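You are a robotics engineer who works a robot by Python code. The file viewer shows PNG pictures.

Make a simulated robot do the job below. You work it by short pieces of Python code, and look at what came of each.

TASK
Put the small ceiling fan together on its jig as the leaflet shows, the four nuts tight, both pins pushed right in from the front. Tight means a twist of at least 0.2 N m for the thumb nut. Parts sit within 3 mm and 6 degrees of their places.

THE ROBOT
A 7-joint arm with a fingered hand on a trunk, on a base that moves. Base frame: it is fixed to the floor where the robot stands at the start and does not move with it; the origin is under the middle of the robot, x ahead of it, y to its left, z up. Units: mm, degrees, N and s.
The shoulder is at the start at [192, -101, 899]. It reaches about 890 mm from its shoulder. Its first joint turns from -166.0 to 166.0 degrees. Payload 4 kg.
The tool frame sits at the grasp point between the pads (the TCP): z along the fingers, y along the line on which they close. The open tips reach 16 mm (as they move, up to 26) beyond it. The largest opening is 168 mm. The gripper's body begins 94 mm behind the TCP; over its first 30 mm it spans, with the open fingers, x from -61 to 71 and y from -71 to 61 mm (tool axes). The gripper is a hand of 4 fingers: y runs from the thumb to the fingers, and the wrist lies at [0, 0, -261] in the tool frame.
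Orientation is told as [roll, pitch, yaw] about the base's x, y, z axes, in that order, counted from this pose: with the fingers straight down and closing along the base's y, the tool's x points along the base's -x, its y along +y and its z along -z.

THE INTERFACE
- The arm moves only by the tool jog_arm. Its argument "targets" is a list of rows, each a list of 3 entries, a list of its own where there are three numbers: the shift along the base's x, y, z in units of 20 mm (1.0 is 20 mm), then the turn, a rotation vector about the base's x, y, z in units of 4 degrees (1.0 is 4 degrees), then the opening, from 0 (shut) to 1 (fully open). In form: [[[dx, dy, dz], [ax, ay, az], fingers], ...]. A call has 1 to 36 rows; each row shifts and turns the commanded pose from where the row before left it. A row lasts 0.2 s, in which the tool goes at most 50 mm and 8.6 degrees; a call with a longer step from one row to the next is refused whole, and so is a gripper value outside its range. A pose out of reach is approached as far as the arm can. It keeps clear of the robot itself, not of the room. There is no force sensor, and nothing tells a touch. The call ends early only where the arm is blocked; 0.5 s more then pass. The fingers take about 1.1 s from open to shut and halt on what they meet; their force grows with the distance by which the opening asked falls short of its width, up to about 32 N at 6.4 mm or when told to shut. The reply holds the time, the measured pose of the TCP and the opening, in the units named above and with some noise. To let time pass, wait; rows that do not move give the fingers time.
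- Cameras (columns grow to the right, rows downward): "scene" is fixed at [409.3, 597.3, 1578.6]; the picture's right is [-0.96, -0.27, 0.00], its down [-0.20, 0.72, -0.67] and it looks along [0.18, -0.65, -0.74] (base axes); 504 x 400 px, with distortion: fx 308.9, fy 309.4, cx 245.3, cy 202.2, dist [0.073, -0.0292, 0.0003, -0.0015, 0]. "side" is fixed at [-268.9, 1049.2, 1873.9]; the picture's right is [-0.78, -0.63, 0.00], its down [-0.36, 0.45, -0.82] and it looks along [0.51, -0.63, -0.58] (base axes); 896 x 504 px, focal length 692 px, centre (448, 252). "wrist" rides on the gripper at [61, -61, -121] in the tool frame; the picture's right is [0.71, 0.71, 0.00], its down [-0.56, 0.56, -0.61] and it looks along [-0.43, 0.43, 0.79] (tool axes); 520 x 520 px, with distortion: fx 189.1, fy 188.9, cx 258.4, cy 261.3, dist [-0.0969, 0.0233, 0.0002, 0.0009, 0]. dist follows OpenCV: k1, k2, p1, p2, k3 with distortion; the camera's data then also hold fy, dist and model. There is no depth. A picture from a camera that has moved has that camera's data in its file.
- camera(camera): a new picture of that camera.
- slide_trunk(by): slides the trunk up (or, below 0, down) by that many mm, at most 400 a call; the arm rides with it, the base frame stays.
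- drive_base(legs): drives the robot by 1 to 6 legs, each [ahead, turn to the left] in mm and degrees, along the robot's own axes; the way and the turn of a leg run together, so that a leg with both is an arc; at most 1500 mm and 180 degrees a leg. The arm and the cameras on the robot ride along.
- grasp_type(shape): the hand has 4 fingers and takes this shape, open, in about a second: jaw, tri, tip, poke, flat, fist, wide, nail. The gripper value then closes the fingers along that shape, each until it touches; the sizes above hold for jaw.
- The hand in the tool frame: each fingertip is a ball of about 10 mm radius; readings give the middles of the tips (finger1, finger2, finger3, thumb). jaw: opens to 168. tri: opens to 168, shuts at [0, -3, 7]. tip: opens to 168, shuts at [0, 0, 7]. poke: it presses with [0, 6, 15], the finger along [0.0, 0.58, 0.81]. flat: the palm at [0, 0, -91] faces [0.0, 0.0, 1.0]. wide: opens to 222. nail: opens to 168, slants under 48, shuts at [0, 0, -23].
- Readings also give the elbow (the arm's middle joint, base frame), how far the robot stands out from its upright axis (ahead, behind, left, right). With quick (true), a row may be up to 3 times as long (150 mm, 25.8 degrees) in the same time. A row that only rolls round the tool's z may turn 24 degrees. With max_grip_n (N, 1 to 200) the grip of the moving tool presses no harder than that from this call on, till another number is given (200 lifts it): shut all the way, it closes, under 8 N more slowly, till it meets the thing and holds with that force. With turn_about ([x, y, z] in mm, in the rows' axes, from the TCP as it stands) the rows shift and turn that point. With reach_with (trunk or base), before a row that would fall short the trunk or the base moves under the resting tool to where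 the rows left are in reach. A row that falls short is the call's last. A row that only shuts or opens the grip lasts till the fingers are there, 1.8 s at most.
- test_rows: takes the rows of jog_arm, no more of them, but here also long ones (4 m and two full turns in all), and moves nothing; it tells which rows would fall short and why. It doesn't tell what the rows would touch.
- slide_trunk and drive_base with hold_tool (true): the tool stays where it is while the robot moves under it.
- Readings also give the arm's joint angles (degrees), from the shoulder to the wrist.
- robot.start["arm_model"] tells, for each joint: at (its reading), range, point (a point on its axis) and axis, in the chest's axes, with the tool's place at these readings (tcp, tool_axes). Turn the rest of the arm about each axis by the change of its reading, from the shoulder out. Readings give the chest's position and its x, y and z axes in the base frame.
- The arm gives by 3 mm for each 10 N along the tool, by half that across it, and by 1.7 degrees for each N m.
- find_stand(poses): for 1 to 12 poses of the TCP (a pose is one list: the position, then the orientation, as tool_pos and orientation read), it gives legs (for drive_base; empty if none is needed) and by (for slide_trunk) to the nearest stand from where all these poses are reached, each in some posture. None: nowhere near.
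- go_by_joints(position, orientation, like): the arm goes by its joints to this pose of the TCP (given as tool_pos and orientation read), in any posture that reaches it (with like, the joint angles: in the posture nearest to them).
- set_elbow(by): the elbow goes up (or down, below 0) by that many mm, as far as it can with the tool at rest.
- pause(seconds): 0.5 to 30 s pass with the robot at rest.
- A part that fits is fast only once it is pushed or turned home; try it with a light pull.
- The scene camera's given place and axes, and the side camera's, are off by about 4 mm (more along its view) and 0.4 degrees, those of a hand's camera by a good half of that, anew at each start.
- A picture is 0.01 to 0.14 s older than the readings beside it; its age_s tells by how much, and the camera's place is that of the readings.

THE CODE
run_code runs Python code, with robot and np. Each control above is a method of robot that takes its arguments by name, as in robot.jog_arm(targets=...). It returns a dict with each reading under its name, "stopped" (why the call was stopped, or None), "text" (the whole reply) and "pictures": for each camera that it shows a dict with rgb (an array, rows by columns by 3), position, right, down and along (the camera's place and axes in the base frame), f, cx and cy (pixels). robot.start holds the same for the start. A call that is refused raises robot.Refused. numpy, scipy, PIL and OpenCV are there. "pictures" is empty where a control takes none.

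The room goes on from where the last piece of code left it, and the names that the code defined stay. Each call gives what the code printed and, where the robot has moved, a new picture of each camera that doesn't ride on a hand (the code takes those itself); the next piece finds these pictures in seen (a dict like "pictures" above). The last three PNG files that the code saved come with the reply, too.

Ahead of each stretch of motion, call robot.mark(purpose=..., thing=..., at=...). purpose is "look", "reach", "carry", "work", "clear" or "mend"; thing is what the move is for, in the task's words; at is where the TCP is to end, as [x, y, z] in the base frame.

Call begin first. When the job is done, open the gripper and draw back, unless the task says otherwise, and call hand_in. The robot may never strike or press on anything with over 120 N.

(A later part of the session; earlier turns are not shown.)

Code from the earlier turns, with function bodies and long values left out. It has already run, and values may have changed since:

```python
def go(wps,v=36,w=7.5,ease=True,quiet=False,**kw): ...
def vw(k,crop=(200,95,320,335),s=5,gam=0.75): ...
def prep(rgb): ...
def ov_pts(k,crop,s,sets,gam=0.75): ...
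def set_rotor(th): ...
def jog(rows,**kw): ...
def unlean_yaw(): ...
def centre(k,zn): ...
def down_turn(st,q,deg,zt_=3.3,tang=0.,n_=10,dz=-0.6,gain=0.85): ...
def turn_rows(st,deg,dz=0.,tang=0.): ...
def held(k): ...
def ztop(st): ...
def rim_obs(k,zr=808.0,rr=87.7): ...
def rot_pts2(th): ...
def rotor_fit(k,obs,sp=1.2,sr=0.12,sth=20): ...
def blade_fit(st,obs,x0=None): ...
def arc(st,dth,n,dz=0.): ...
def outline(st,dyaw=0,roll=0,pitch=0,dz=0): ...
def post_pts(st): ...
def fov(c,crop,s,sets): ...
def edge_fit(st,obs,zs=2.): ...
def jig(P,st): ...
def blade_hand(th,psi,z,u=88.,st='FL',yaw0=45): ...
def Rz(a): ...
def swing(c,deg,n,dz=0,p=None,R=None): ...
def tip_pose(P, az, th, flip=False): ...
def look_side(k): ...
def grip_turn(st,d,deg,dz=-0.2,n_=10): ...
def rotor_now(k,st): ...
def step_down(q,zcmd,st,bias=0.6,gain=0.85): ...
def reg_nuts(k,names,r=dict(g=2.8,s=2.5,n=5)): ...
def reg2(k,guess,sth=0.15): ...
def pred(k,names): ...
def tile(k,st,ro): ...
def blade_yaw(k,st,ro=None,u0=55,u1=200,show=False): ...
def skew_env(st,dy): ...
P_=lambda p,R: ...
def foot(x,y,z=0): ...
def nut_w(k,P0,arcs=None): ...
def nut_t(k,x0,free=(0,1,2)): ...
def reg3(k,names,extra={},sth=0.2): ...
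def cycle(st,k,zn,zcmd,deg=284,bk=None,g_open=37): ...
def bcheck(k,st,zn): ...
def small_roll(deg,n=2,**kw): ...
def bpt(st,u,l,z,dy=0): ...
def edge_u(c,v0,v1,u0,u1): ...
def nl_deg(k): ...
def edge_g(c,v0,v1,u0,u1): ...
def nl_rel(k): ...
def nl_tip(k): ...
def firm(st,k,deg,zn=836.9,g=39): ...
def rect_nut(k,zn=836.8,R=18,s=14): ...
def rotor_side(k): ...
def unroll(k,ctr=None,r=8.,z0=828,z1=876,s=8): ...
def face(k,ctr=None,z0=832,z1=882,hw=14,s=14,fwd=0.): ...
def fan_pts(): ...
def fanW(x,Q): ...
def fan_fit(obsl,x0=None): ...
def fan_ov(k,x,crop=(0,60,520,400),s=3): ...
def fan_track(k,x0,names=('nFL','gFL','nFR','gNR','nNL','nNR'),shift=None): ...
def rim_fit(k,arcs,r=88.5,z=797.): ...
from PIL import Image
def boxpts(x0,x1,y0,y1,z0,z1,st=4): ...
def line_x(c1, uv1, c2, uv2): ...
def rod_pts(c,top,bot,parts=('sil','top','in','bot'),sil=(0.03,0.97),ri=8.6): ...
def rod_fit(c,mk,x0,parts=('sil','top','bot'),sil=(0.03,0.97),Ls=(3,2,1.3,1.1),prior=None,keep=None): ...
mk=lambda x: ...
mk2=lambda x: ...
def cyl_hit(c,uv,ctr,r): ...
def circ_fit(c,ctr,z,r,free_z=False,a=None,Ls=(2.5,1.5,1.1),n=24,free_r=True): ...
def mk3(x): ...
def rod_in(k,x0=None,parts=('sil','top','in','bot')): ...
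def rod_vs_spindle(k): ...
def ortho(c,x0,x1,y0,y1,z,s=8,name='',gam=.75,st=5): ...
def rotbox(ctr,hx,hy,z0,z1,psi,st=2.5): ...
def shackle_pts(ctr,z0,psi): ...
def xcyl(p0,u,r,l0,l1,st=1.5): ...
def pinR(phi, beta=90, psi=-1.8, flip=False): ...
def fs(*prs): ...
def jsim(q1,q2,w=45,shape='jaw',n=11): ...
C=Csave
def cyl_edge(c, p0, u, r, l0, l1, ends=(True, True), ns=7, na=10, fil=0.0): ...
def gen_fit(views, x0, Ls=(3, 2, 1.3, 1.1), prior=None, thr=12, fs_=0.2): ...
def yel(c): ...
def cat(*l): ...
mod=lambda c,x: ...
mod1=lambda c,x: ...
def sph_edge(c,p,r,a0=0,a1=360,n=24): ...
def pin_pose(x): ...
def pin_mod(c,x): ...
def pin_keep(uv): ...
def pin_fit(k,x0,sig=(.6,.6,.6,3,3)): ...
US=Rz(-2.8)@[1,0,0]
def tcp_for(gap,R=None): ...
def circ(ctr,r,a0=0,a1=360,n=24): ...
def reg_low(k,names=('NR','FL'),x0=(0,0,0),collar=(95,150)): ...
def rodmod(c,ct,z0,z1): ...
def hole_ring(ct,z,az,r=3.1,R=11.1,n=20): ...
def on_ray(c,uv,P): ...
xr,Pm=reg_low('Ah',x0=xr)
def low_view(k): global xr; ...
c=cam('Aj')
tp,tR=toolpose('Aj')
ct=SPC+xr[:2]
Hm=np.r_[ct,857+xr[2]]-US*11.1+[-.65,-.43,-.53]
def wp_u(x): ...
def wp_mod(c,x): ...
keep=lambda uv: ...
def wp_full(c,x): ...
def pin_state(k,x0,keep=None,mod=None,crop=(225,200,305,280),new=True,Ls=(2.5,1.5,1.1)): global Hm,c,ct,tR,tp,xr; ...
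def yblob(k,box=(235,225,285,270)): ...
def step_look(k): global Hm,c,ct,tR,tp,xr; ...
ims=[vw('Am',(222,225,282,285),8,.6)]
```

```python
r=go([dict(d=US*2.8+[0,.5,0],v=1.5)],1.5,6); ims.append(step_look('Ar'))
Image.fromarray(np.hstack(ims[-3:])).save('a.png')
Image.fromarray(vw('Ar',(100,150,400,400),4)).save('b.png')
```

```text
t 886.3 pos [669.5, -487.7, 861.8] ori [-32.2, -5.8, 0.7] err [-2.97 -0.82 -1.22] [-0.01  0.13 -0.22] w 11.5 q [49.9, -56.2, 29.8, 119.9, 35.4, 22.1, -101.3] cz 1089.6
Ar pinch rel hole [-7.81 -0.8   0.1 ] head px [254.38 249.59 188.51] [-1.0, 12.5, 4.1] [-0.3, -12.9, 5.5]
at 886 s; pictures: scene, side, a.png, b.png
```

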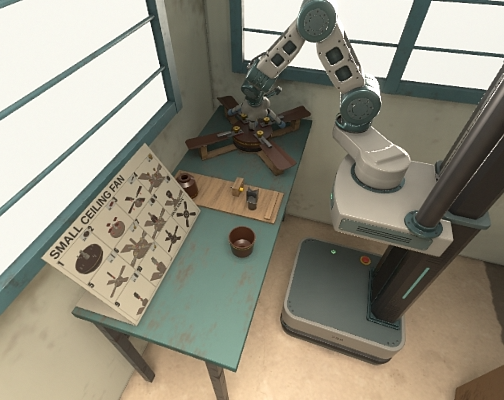

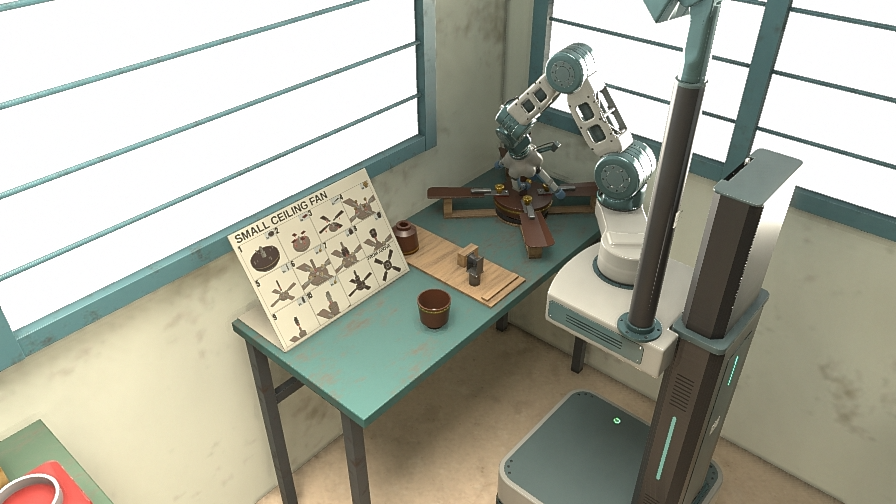

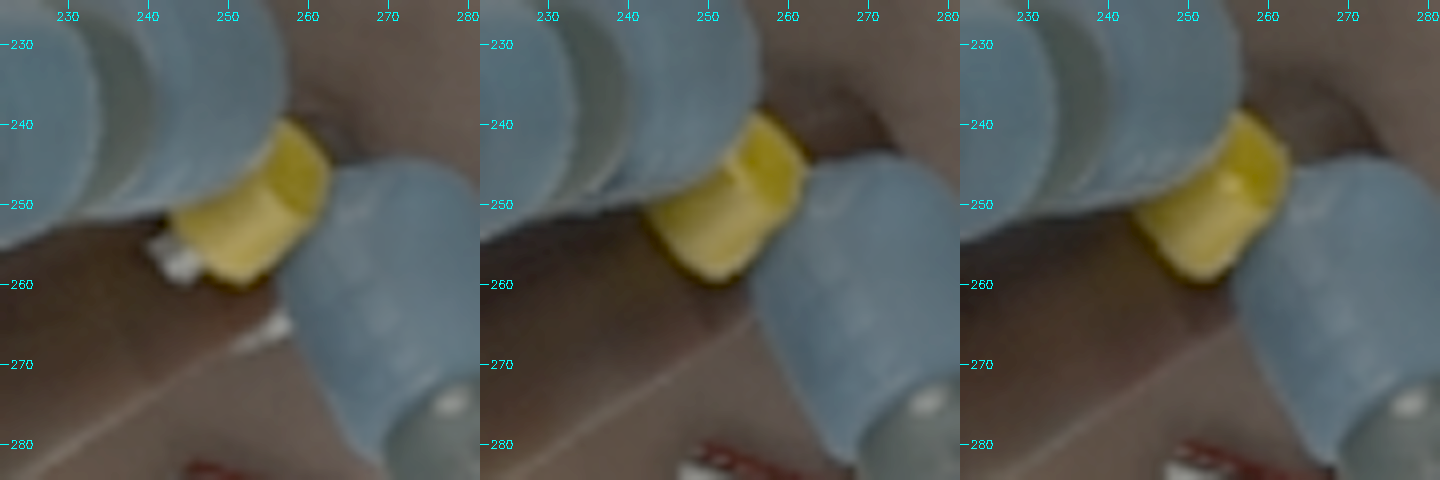

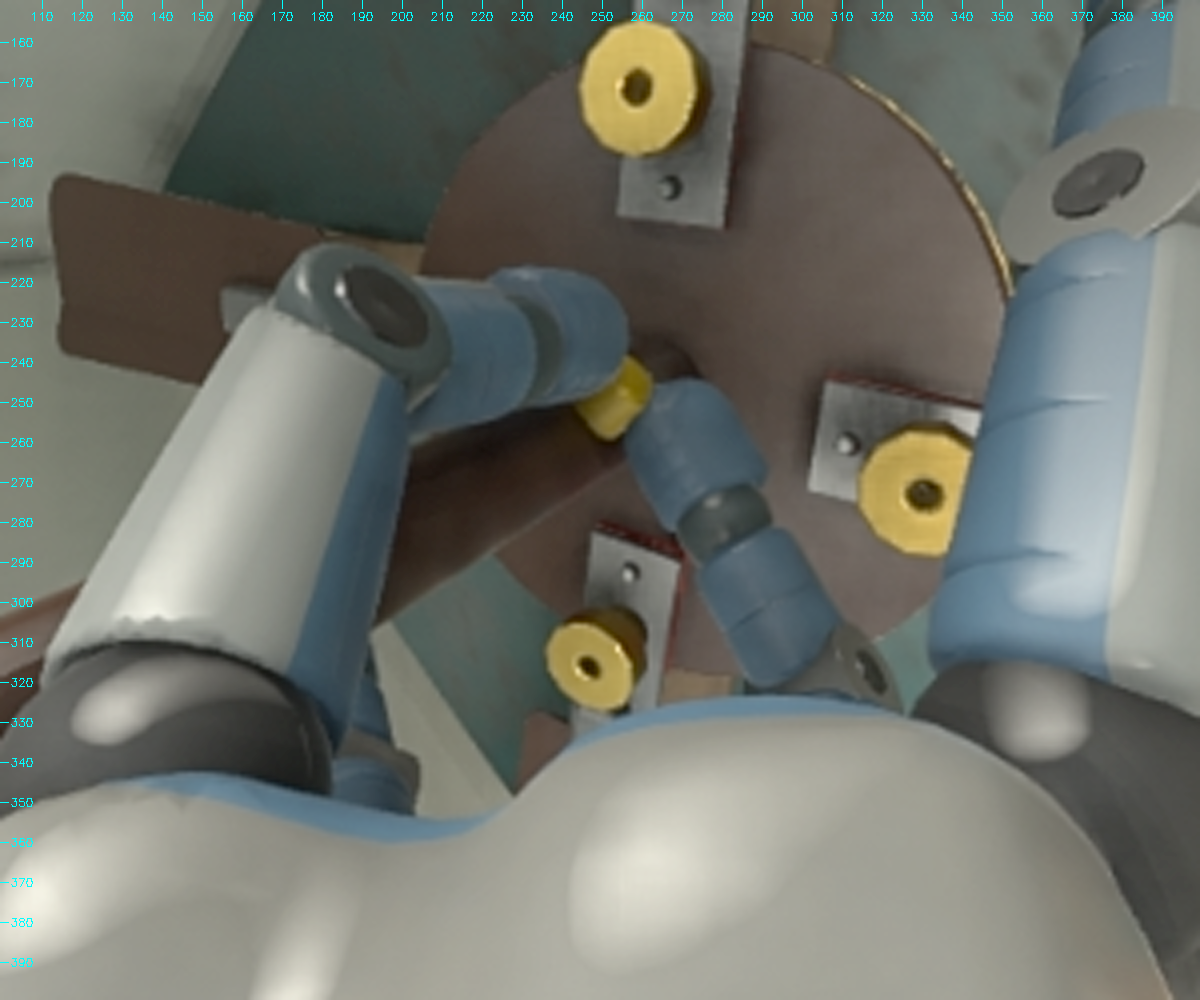

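```python
r=go([dict(d=-US*3,n=1),dict(d=-US*3,v=1.5)],1.5,6,ease=False,max_grip_n=3); ims.append(step_look('As'))
Image.fromarray(np.hstack(ims[-3:])).save('a.png')
```

```text
t 887.6 pos [666.8, -486.3, 863.6] ori [-32.3, -6.1, 0.7] err [0.33 0.29 0.58] [-0.1  -0.17 -0.23] w 10.1 q [50.1, -56.7, 29.2, 121.1, 35.3, 21.5, -100.7] cz 1089.6
As pinch rel hole [-10.49   0.42   0.13] head px [253.76 249.05 209.63] [0.0, 14.7, 6.2] [0.2, -13.7, 7.1]
at 888 s; pictures: scene, side, a.png
```

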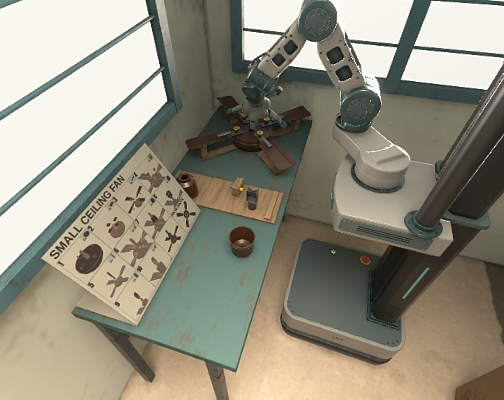

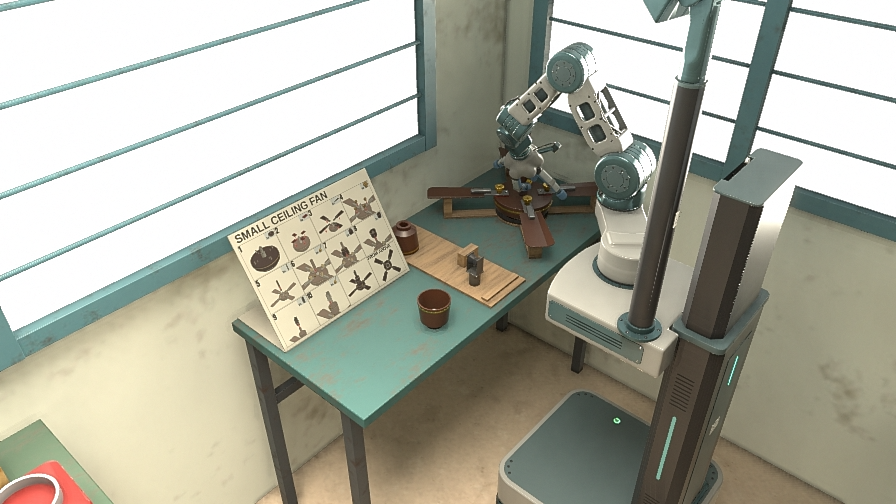

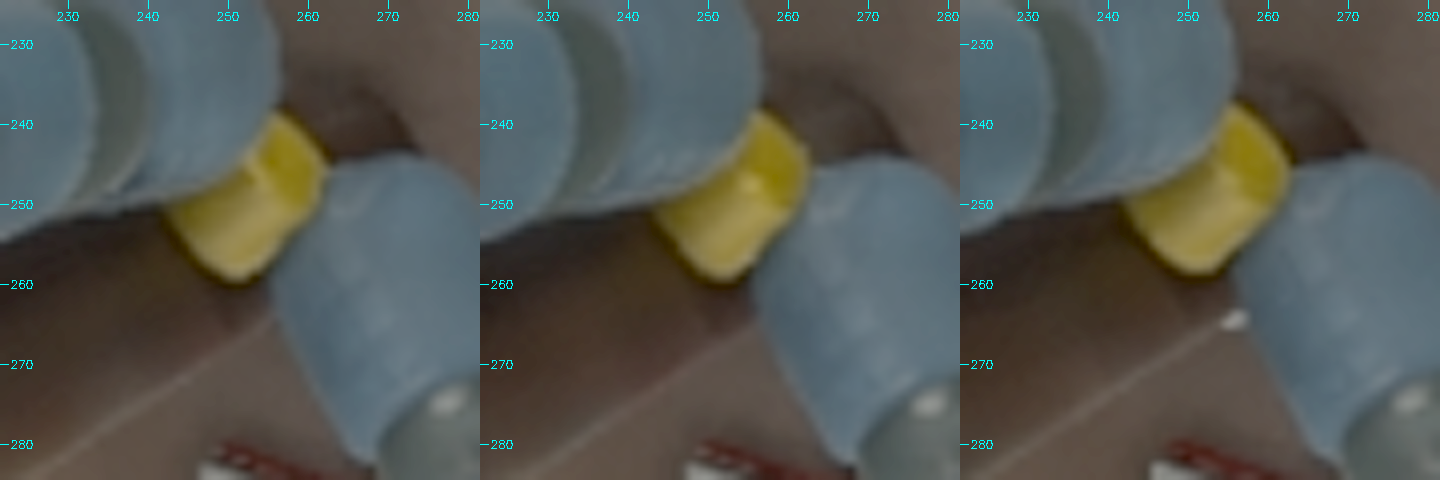

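```python
r=jog([[[0,0,0],[0,0,0],19/168]],max_grip_n=20); C['g']=19/168
r=go([dict(d=-US*15.5,v=8)],8,6,quiet=True)
r=jog([[[0,0,0],[0,0,0],4/168]]); C['g']=4/168
ims.append(step_look('At'))
r=go([dict(d=US*8,v=3)],3,6); ims.append(step_look('Au'))
Image.fromarray(np.hstack(ims[-3:])).save('a.png')
```

```text
t 889.0 pos [666.5, -486.5, 863.7] ori [-32.3, -6.0, 0.7] err [0.03 0.09 0.68] [-0.11, -0.07, -0.23] w 19.0 q [50.1, -56.7, 29.2, 121.1, 35.3, 21.5, -100.7]
t 891.3 pos [650.3, -484.9, 865.3] ori [-32.3, -6.1, 0.7] err [-0.69  0.93  2.28] [-0.1, -0.17, -0.23] w 8.2 q [50.9, -58.2, 27.0, 124.9, 35.1, 20.5, -99.1]
At pinch rel hole [-26.78   2.23   1.25] head px [240.33 261.02  80.96] [0.1, 5.5, 3.8] [0.1, -7.0, 3.7]
t 892.6 pos [658.4, -486.0, 863.0] ori [-32.3, -6.1, 0.7] err [-0.58  0.22 -0.02] [-0.1  -0.17 -0.23] w 8.3 q [50.4, -57.2, 28.2, 123.0, 35.2, 20.8, -99.9] cz 1089.6
Au pinch rel hole [-18.63   1.15  -0.23] head px [242.4  259.88  40.35] [0.1, 5.5, 3.8] [0.1, -7.0, 3.7]
at 893 s; pictures: scene, side, a.png
```

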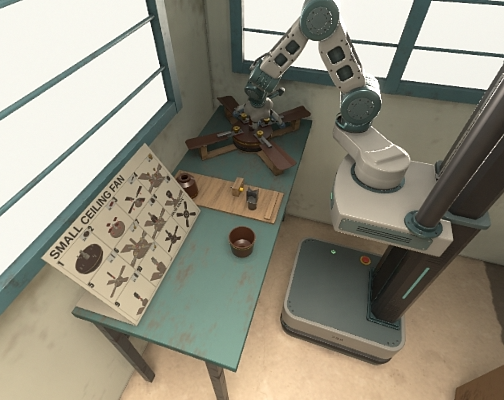

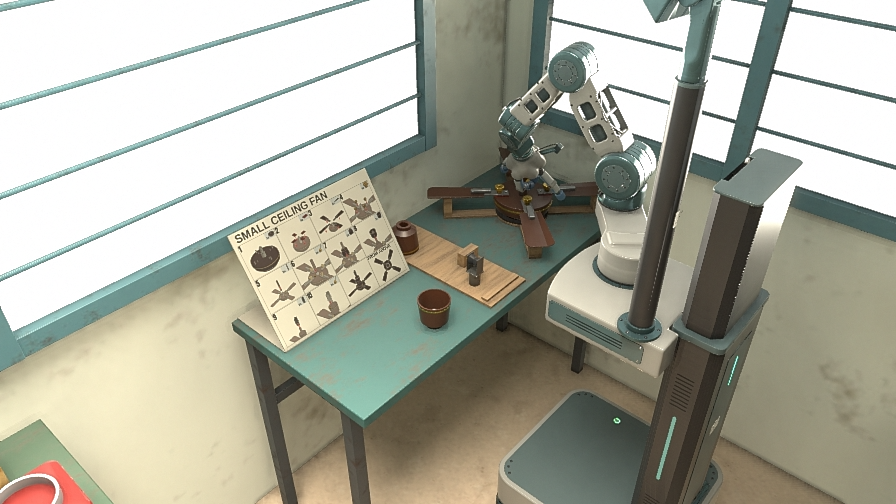

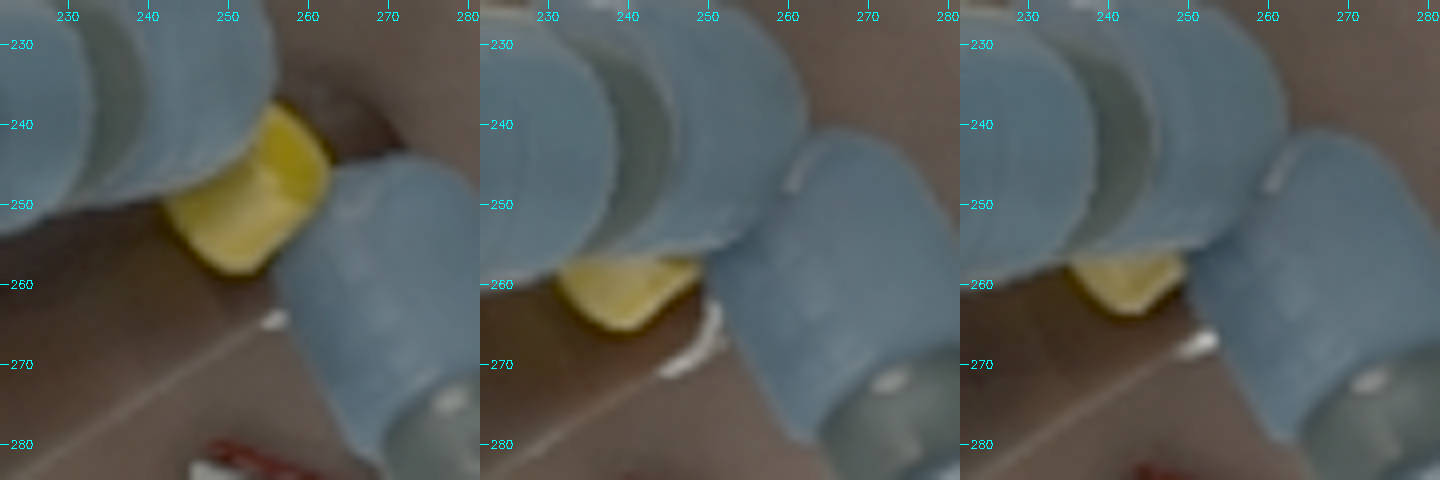

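```python
r=go([dict(d=US*5.5+[0,-.8,-1.2],v=2)],2,6); ims.append(step_look('Av'))
Image.fromarray(np.hstack(ims[-3:])).save('a.png'); print(xr)
```

```text
t 894.0 pos [660.5, -487.4, 861.4] ori [-32.4, -5.8, 0.5] err [-3.98 -0.11 -0.42] [-0.21  0.13 -0.44] w 6.0 q [50.2, -56.6, 29.0, 122.1, 35.1, 21.0, -100.3] cz 1089.3
Av pinch rel hole [-16.98  -0.44  -2.04] head px [243.27 260.37  59.06] [0.3, 6.5, 2.2] [0.1, -7.0, 3.7]
[-0.52  2.01  1.21]
at 894 s; pictures: scene, side, a.png
```

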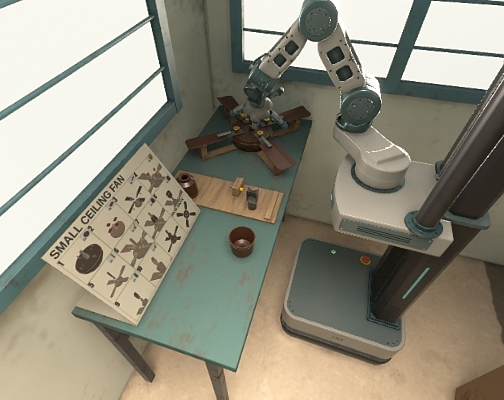

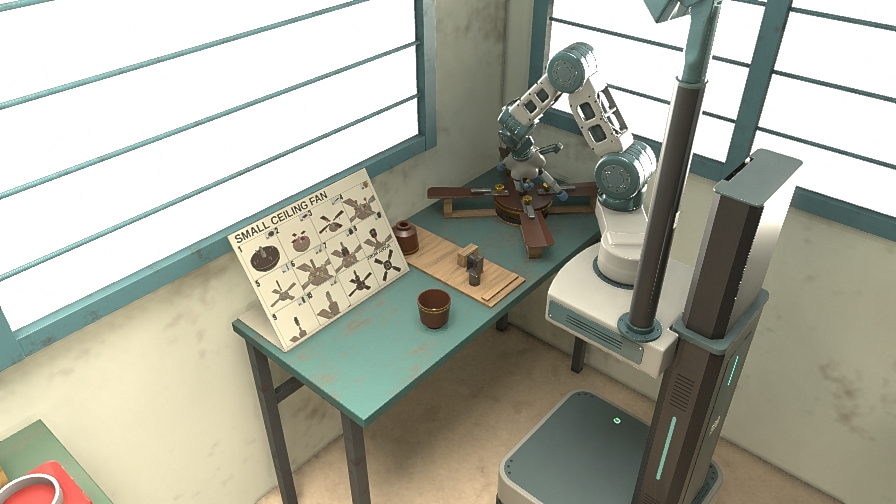

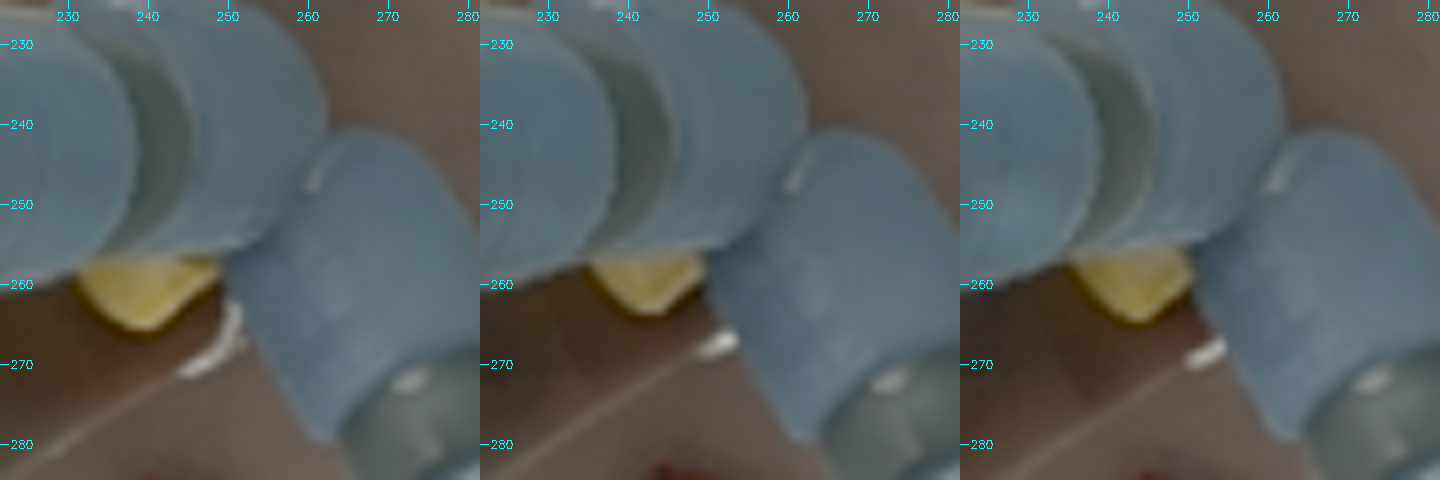

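```python
robot.mark(purpose='clear',thing='pin',at=[640,-470,880])
r=go([dict(d=-US*14,v=9),dict(d=[-10,10,10],g=24,v=12)],10,6)
ps=pin_state('Aw',[0,0,0,-2.8,0],mod=wp_mod,crop=(195,235,275,315))
Image.fromarray(vw('Aw',(100,150,400,400),4)).save('b.png')
```

```text
t 895.3 pos [639.6, -476.2, 871.3] ori [-32.3, -6.1, 0.8] err [-0.89  0.41 -0.52] [-0.1  -0.17 -0.13] w 24.0 q [50.5, -59.5, 24.0, 128.2, 35.4, 21.0, -97.6] cz 1090.1
reg [-1.06  0.88  1.84] 0.27 [0.14 0.1  0.19]
pin rel hole [-2.75  0.35  3.97] yaw,pitch [3.71 6.81] 0.35 [1.4  0.49 1.96 2.17 4.58] free len 2.2 miss [ 0.54 -0.49 -4.23] tool [-34.58  -4.93  18.28] tcp rel hole [-38.69  13.79  13.01]
at 895 s; pictures: scene, side, a.png, b.png
```

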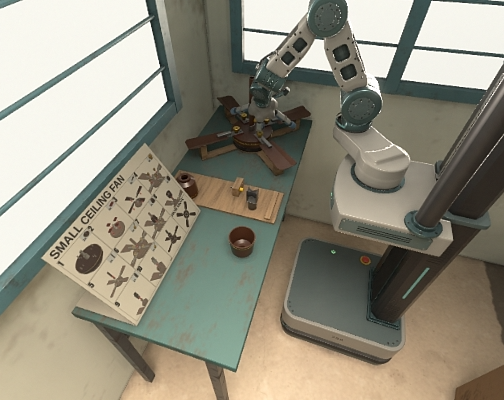

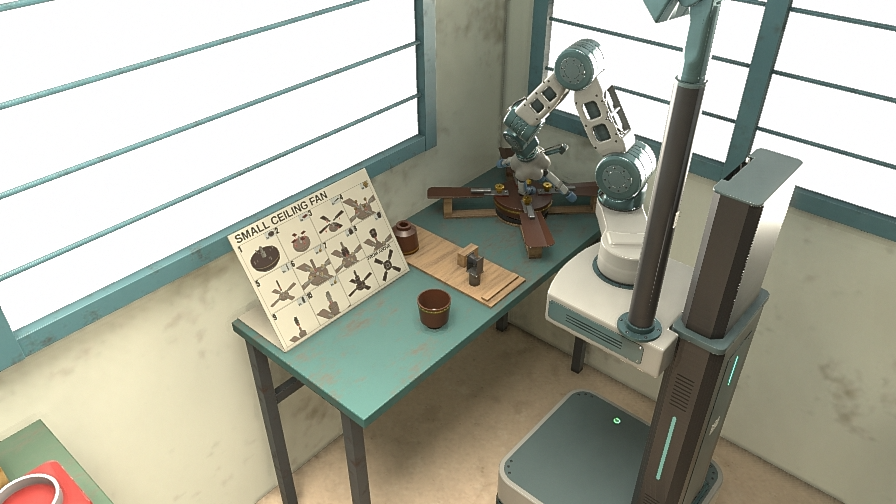

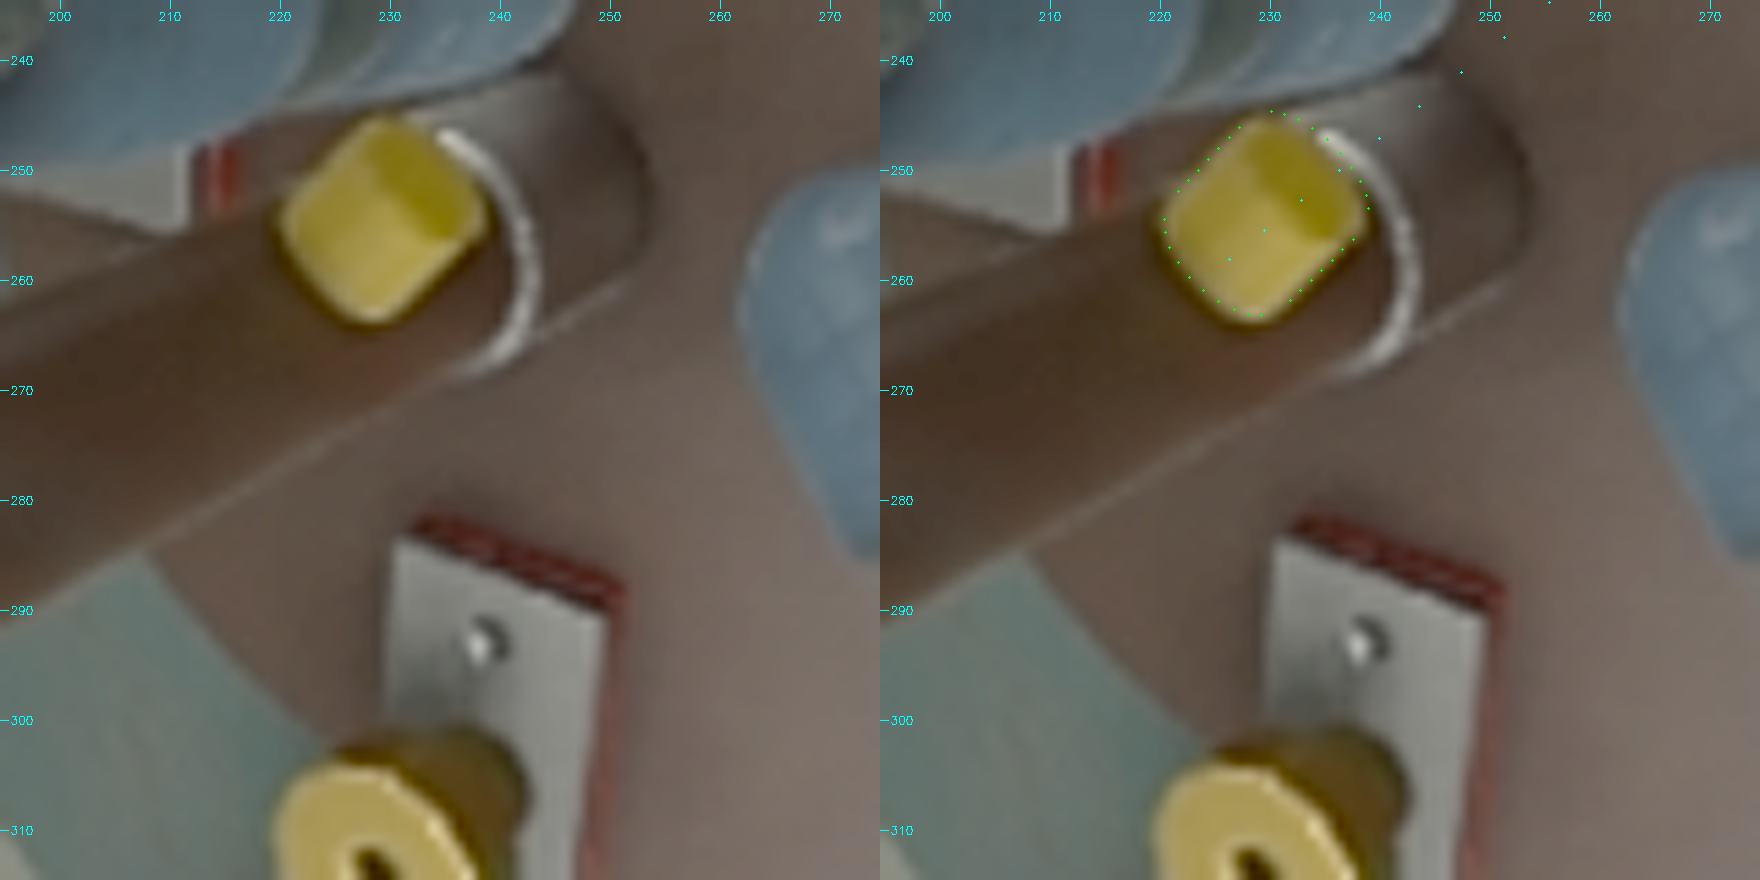

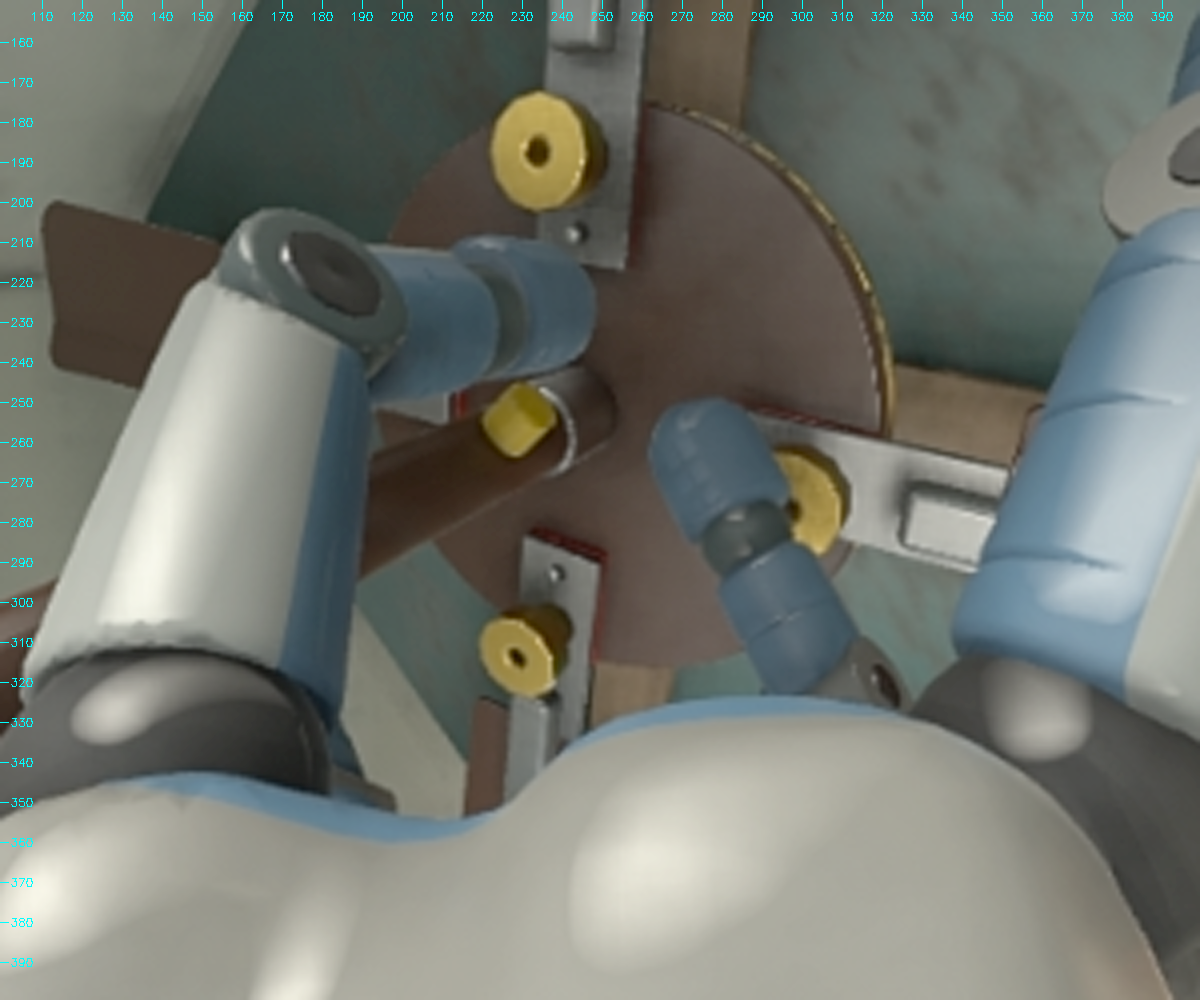

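```python
def con_mod(c,x):
    u=Rz(x[2])@np.array([1,0,0.]); return cyl_edge(c,Hm+[x[0],x[1],0],u,x[3],-x[4],0,fil=1)
for k in ('Aw',):
    for a0 in (-3,3):
        x,s,sd_=gen_fit([(c,prep(c['rgb']),con_mod,lambda uv:(uv[:,1]>245.8).astype(float))],[0,0,a0,6.5,12],Ls=(1.6,1.2,1.1),prior=(np.array([0,0,0,6.5,12]),np.array([3,3,20,.2,.3]))); print(x,s,sd_)
# collar / rod centre in this picture
def col_mod(c,x): return cat(circ((x[0],x[1],834+xr[2]),13,115,215,16),cyl_edge(c,np.r_[x[:2],0],np.array([0,0,1.]),11.1,862,905,ends=(False,False),ns=12))
xc,s,sd_=gen_fit([(c,prep(c['rgb']),col_mod,None)],ct,Ls=(1.5,1.2,1.1)); print('axis',xc,xc-ct,s,sd_,'head face rel axis',Hm[:2]+x[:2]-xc,np.linalg.norm(Hm[:2]+x[:2]-xc),np.degrees(np.arctan2(*(xc-Hm[:2]-x[:2])[::-1])))
print('head end rel axis dir',np.degrees(np.arctan2(*(xc-(Hm[:2]+x[:2]-12*(Rz(x[2])@[1,0,0])[:2]))[::-1])))
Image.fromarray(np.hstack([ov_pts('Aw',(195,235,260,295),14,[(con_mod(c,x)[0],(0,255,0)),(col_mod(c,xc)[0],(255,0,0))],0.6),ortho(c,655,705,-522,-462,857+xr[2],14,'Aw',.6)])).save('a.png')
```

```text
[ 0.03 -0.46  2.28  6.59 11.72] 0.23 [0.16 0.15 1.26 0.06 0.25]
[ 0.02 -0.45  2.49  6.59 11.74] 0.23 [0.17 0.15 1.27 0.06 0.25]
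axis [ 689.45 -491.72] [ 0.7 -0.3] 0.38 [0.18 0.12] head face rel axis [-12.42  -0.04] 12.420588005339903 0.17731624621784567
head end rel axis dir 1.3155389680229692
at 895 s; pictures: a.png
```

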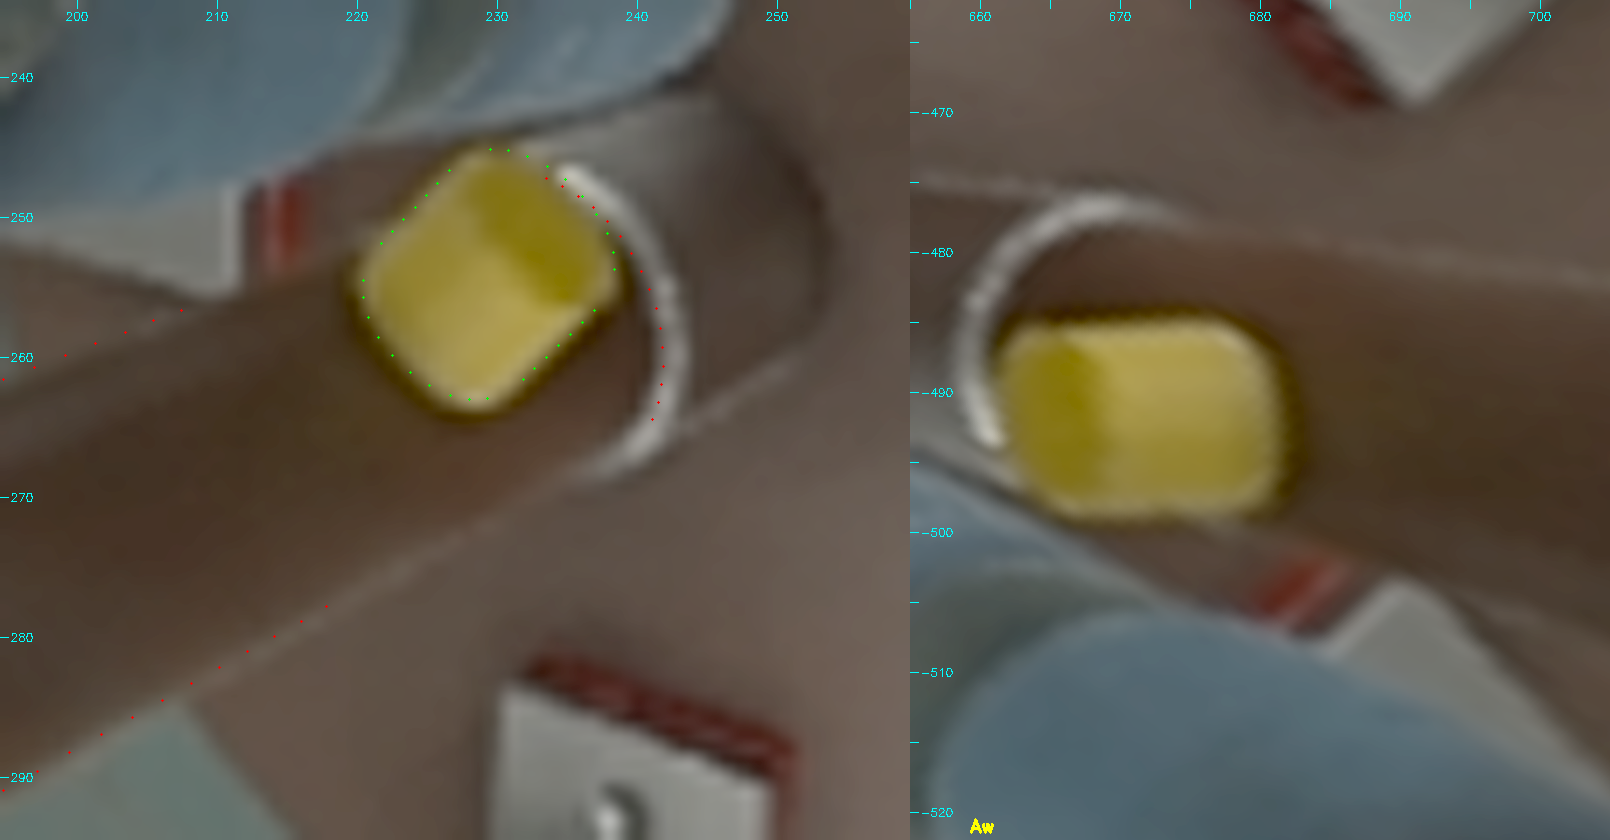

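```python
robot.mark(purpose='work',thing='pin',at=[668,-487,863])
cur=tp+tR@[0,0,6.3]-Hm; print(cur)
d=np.array([-9.3,-0.7,0.0])-cur
r=go([dict(d=d-US*13,g=20,v=10),dict(d=US*13,v=6)],8,6)
ims=[step_look('Ax')]
r=jog([[[0,0,0],[0,0,0],5/168]],max_grip_n=3); C['g']=5/168
ims.append(step_look('Ay'))
Image.fromarray(np.hstack(ims)).save('a.png')
```

```text
[-38.07  10.44   7.72]
t 897.0 pos [669.8, -488.6, 863.8] ori [-32.3, -6.0, 0.7] err [ 0.54 -0.85 -0.3 ] [-0.11 -0.07 -0.23] w 21.0 q [51.4, -58.0, 29.9, 119.5, 35.5, 22.3, -101.2] cz 1090.2
Ax pinch rel hole [-8.05 -0.91  0.86] head px [254.37 247.68 284.03] [-0.3, 18.8, 5.4] [-0.5, -19.9, 6.9]
t 898.2 pos [669.7, -488.4, 863.7] ori [-32.3, -6.0, 0.7] err [ 0.44 -0.65 -0.4 ] [-0.11, -0.07, -0.23] w 10.9 q [51.4, -58.1, 29.9, 119.6, 35.5, 22.2, -101.2]
Ay pinch rel hole [-8.05 -0.82  0.92] head px [255.43 248.64 196.98] [0.2, 14.8, 7.0] [0.0, -12.9, 6.4]
at 898 s; pictures: scene, side, a.png
```

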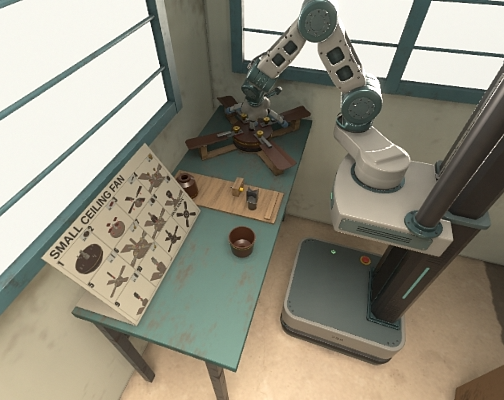

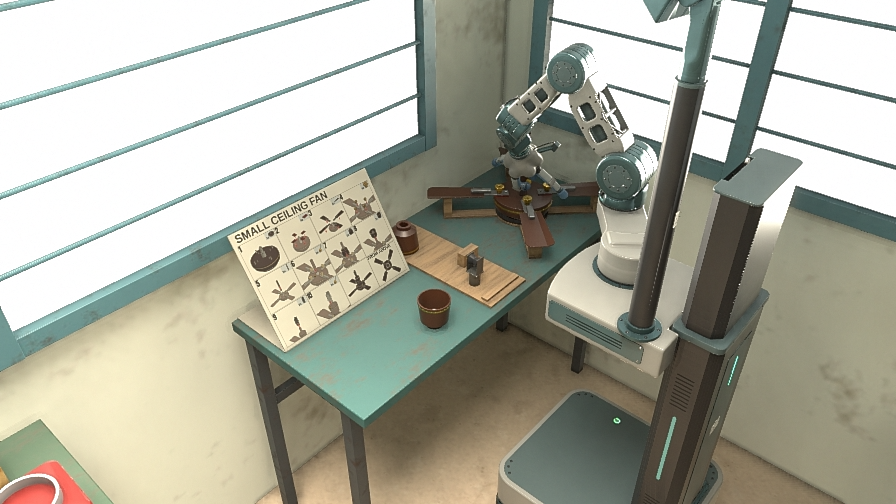

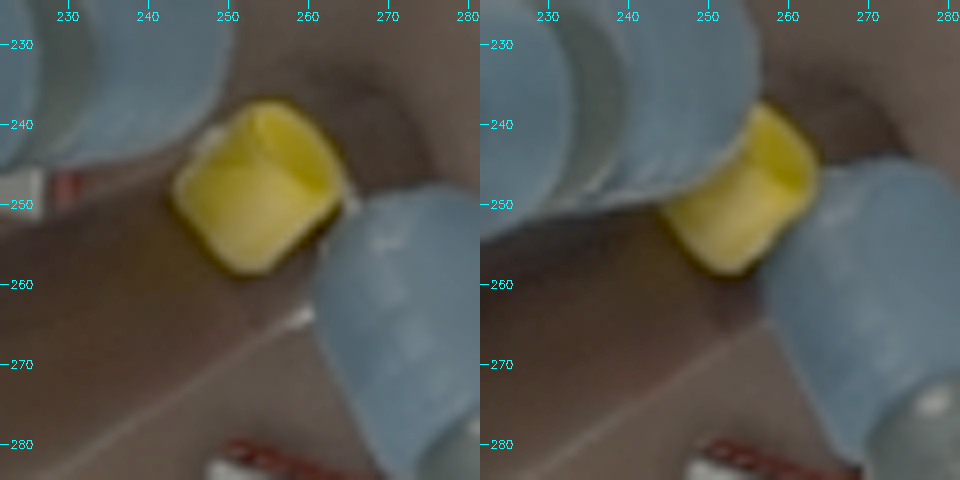

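```python
r=go([dict(d=-US*3.8+[0,.8,-.5],v=1.5)],1.5,6,ease=False); ims.append(step_look('Az'))
Image.fromarray(np.hstack(ims[-3:])).save('a.png')
```

```text
t 899.1 pos [666.1, -486.4, 862.9] ori [-32.3, -6.1, 0.7] err [ 0.63  0.36 -0.7 ] [-0.1  -0.17 -0.23] w 10.1 q [51.6, -58.6, 29.4, 120.6, 35.5, 21.9, -100.6] cz 1090.2
Az pinch rel hole [-12.     0.2    0.95] head px [255.1  248.63 196.08] [0.2, 14.8, 7.0] [0.0, -12.9, 6.4]
at 899 s; pictures: scene, side, a.png
```

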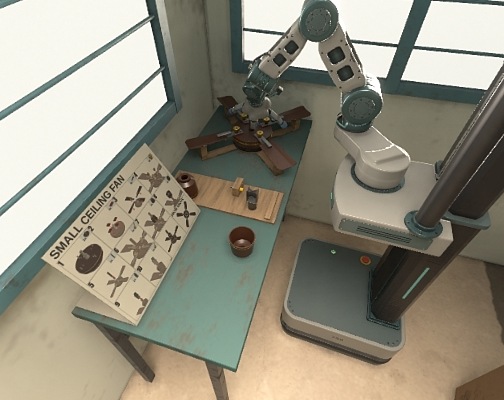

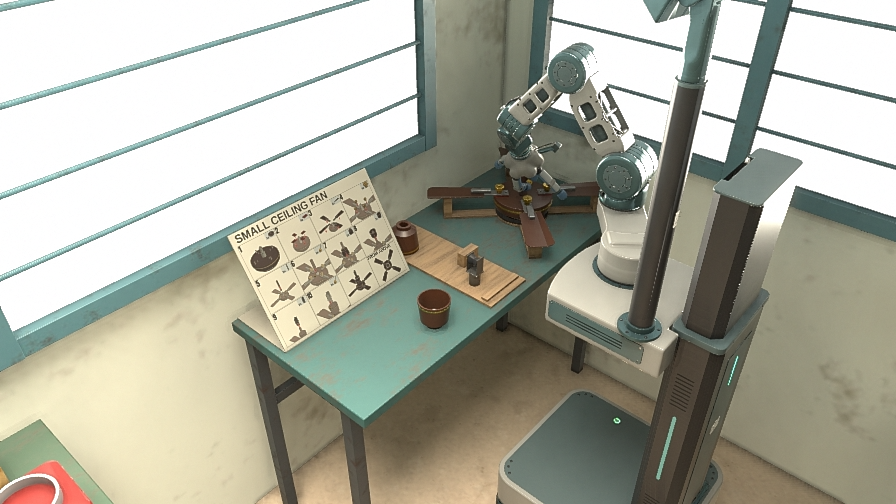

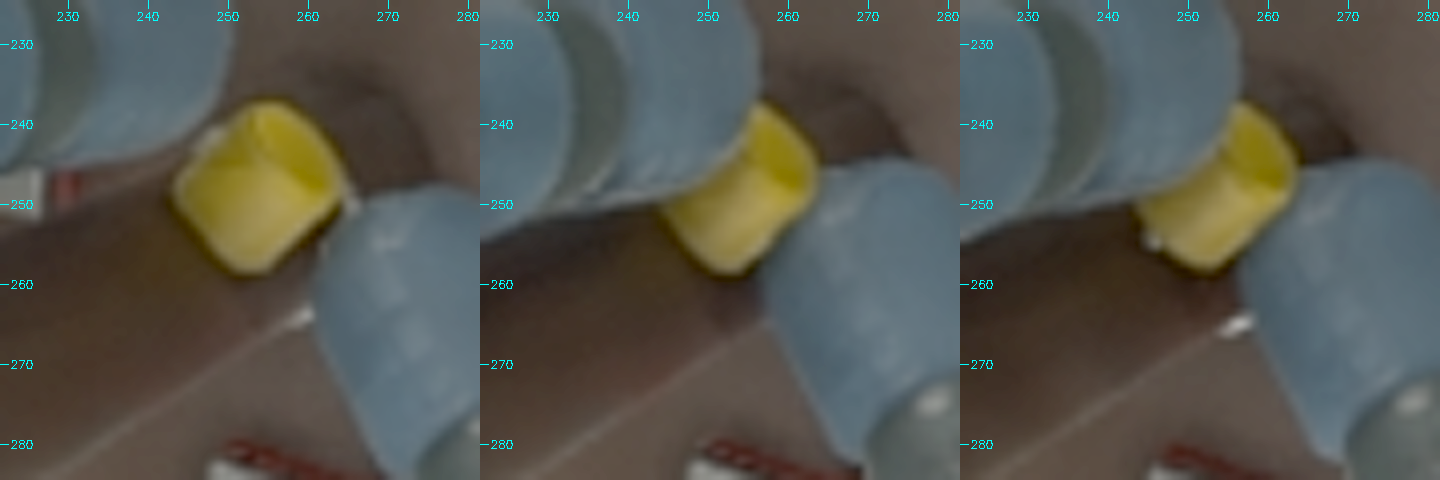

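```python
r=go([dict(d=US*6.0+[0,1.0,-.6],v=2)],2,6,max_grip_n=7); ims.append(step_look('B0'))
Image.fromarray(np.hstack(ims[-3:])).save('a.png')
```

```text
t 900.2 pos [669.9, -486.8, 863.3] ori [-32.3, -6.0, 0.7] err [-1.56 -0.75  0.3 ] [-0.11 -0.07 -0.23] w 8.4 q [51.0, -58.0, 30.0, 119.5, 35.6, 22.3, -100.9] cz 1090.2
B0 pinch rel hole [-7.98  0.92  0.23] head px [255.41 247.58 154.44] [-0.3, 12.4, 6.6] [0.6, -12.3, 7.8]
at 900 s; pictures: scene, side, a.png
```

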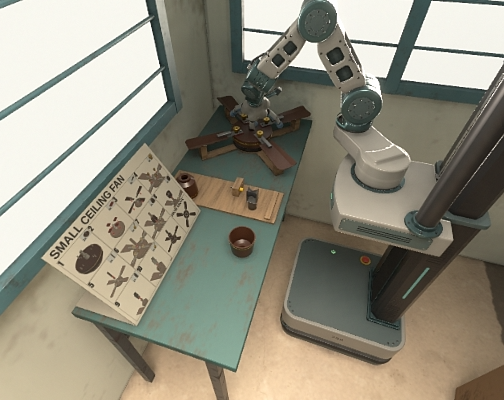

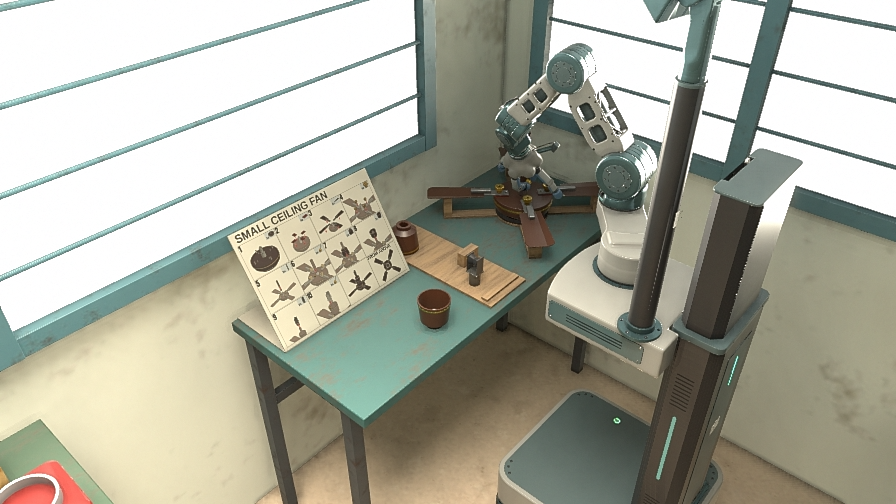

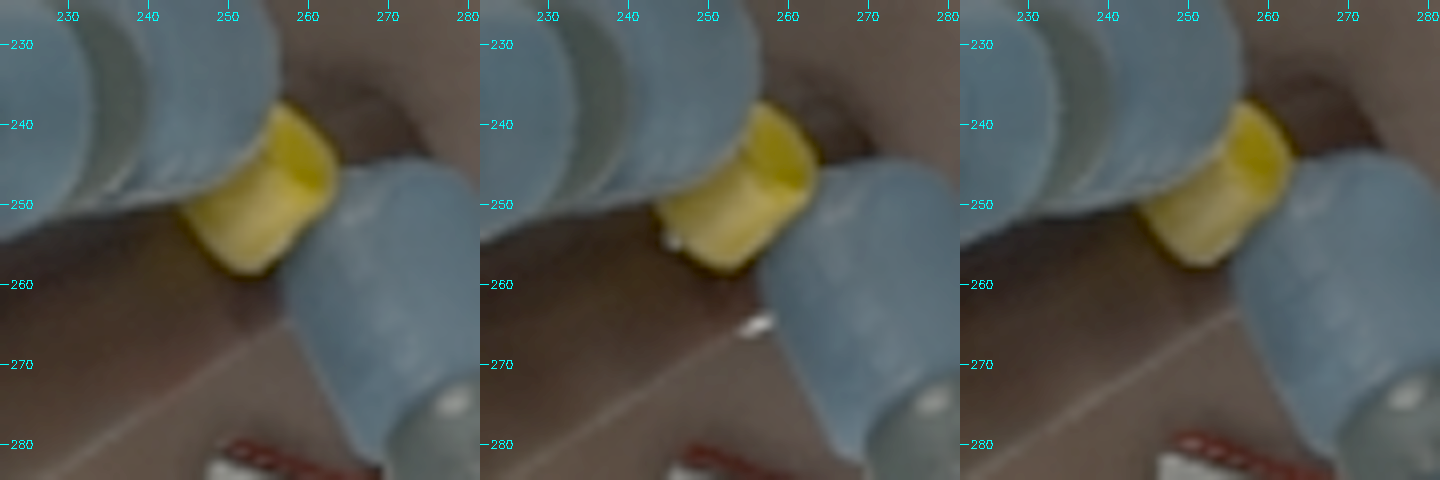

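```python
robot.mark(purpose='clear',thing='pin',at=[640,-470,880])
r=jog([[[0,0,0],[0,0,0],22/168]],max_grip_n=20); C['g']=22/168
r=go([dict(d=-US*19,v=9),dict(d=[-12,10,9],g=26,v=12)],10,6)
step_look('B1')
for a0 in (-4,2):
    x,s,sd_=gen_fit([(c,prep(c['rgb']),con_mod,None)],[0,0,a0,6.55,11.8],Ls=(1.6,1.2,1.1),prior=(np.array([0,0,0,6.55,11.8]),np.array([3,3,20,.2,.3]))); print(x,s,sd_)
Image.fromarray(np.hstack([ov_pts('B1',(195,235,260,295),14,[(con_mod(c,x)[0],(0,255,0))],0.6),ortho(c,655,705,-522,-462,857+xr[2],14,'B1',.6)])).save('a.png')
```

```text
t 901.6 pos [670.9, -486.5, 862.8] ori [-32.3, -6.0, 0.7] err [-0.56 -0.45 -0.2 ] [-0.11, -0.07, -0.23] w 23.8 q [51.0, -58.0, 30.1, 119.5, 35.6, 22.2, -100.9]
t 903.0 pos [639.8, -474.3, 869.9] ori [-32.3, -6.2, 0.8] err [-0.68  0.83 -2.1 ] [-0.1  -0.27 -0.13] w 27.4 q [51.8, -61.7, 24.6, 127.3, 35.6, 21.8, -97.2] cz 1090.2
B1 pinch rel hole [-37.57  13.12   7.91] head px [236.08 252.03  29.49] [0.1, 23.3, 5.6] [0.1, -23.0, 6.4]
[-0.15  0.75  2.6   6.67 11.73] 0.34 [0.21 0.23 2.16 0.1  0.35]
[-0.15  0.78  2.81  6.67 11.76] 0.35 [0.22 0.24 2.25 0.1  0.34]
at 903 s; pictures: scene, side, a.png
```

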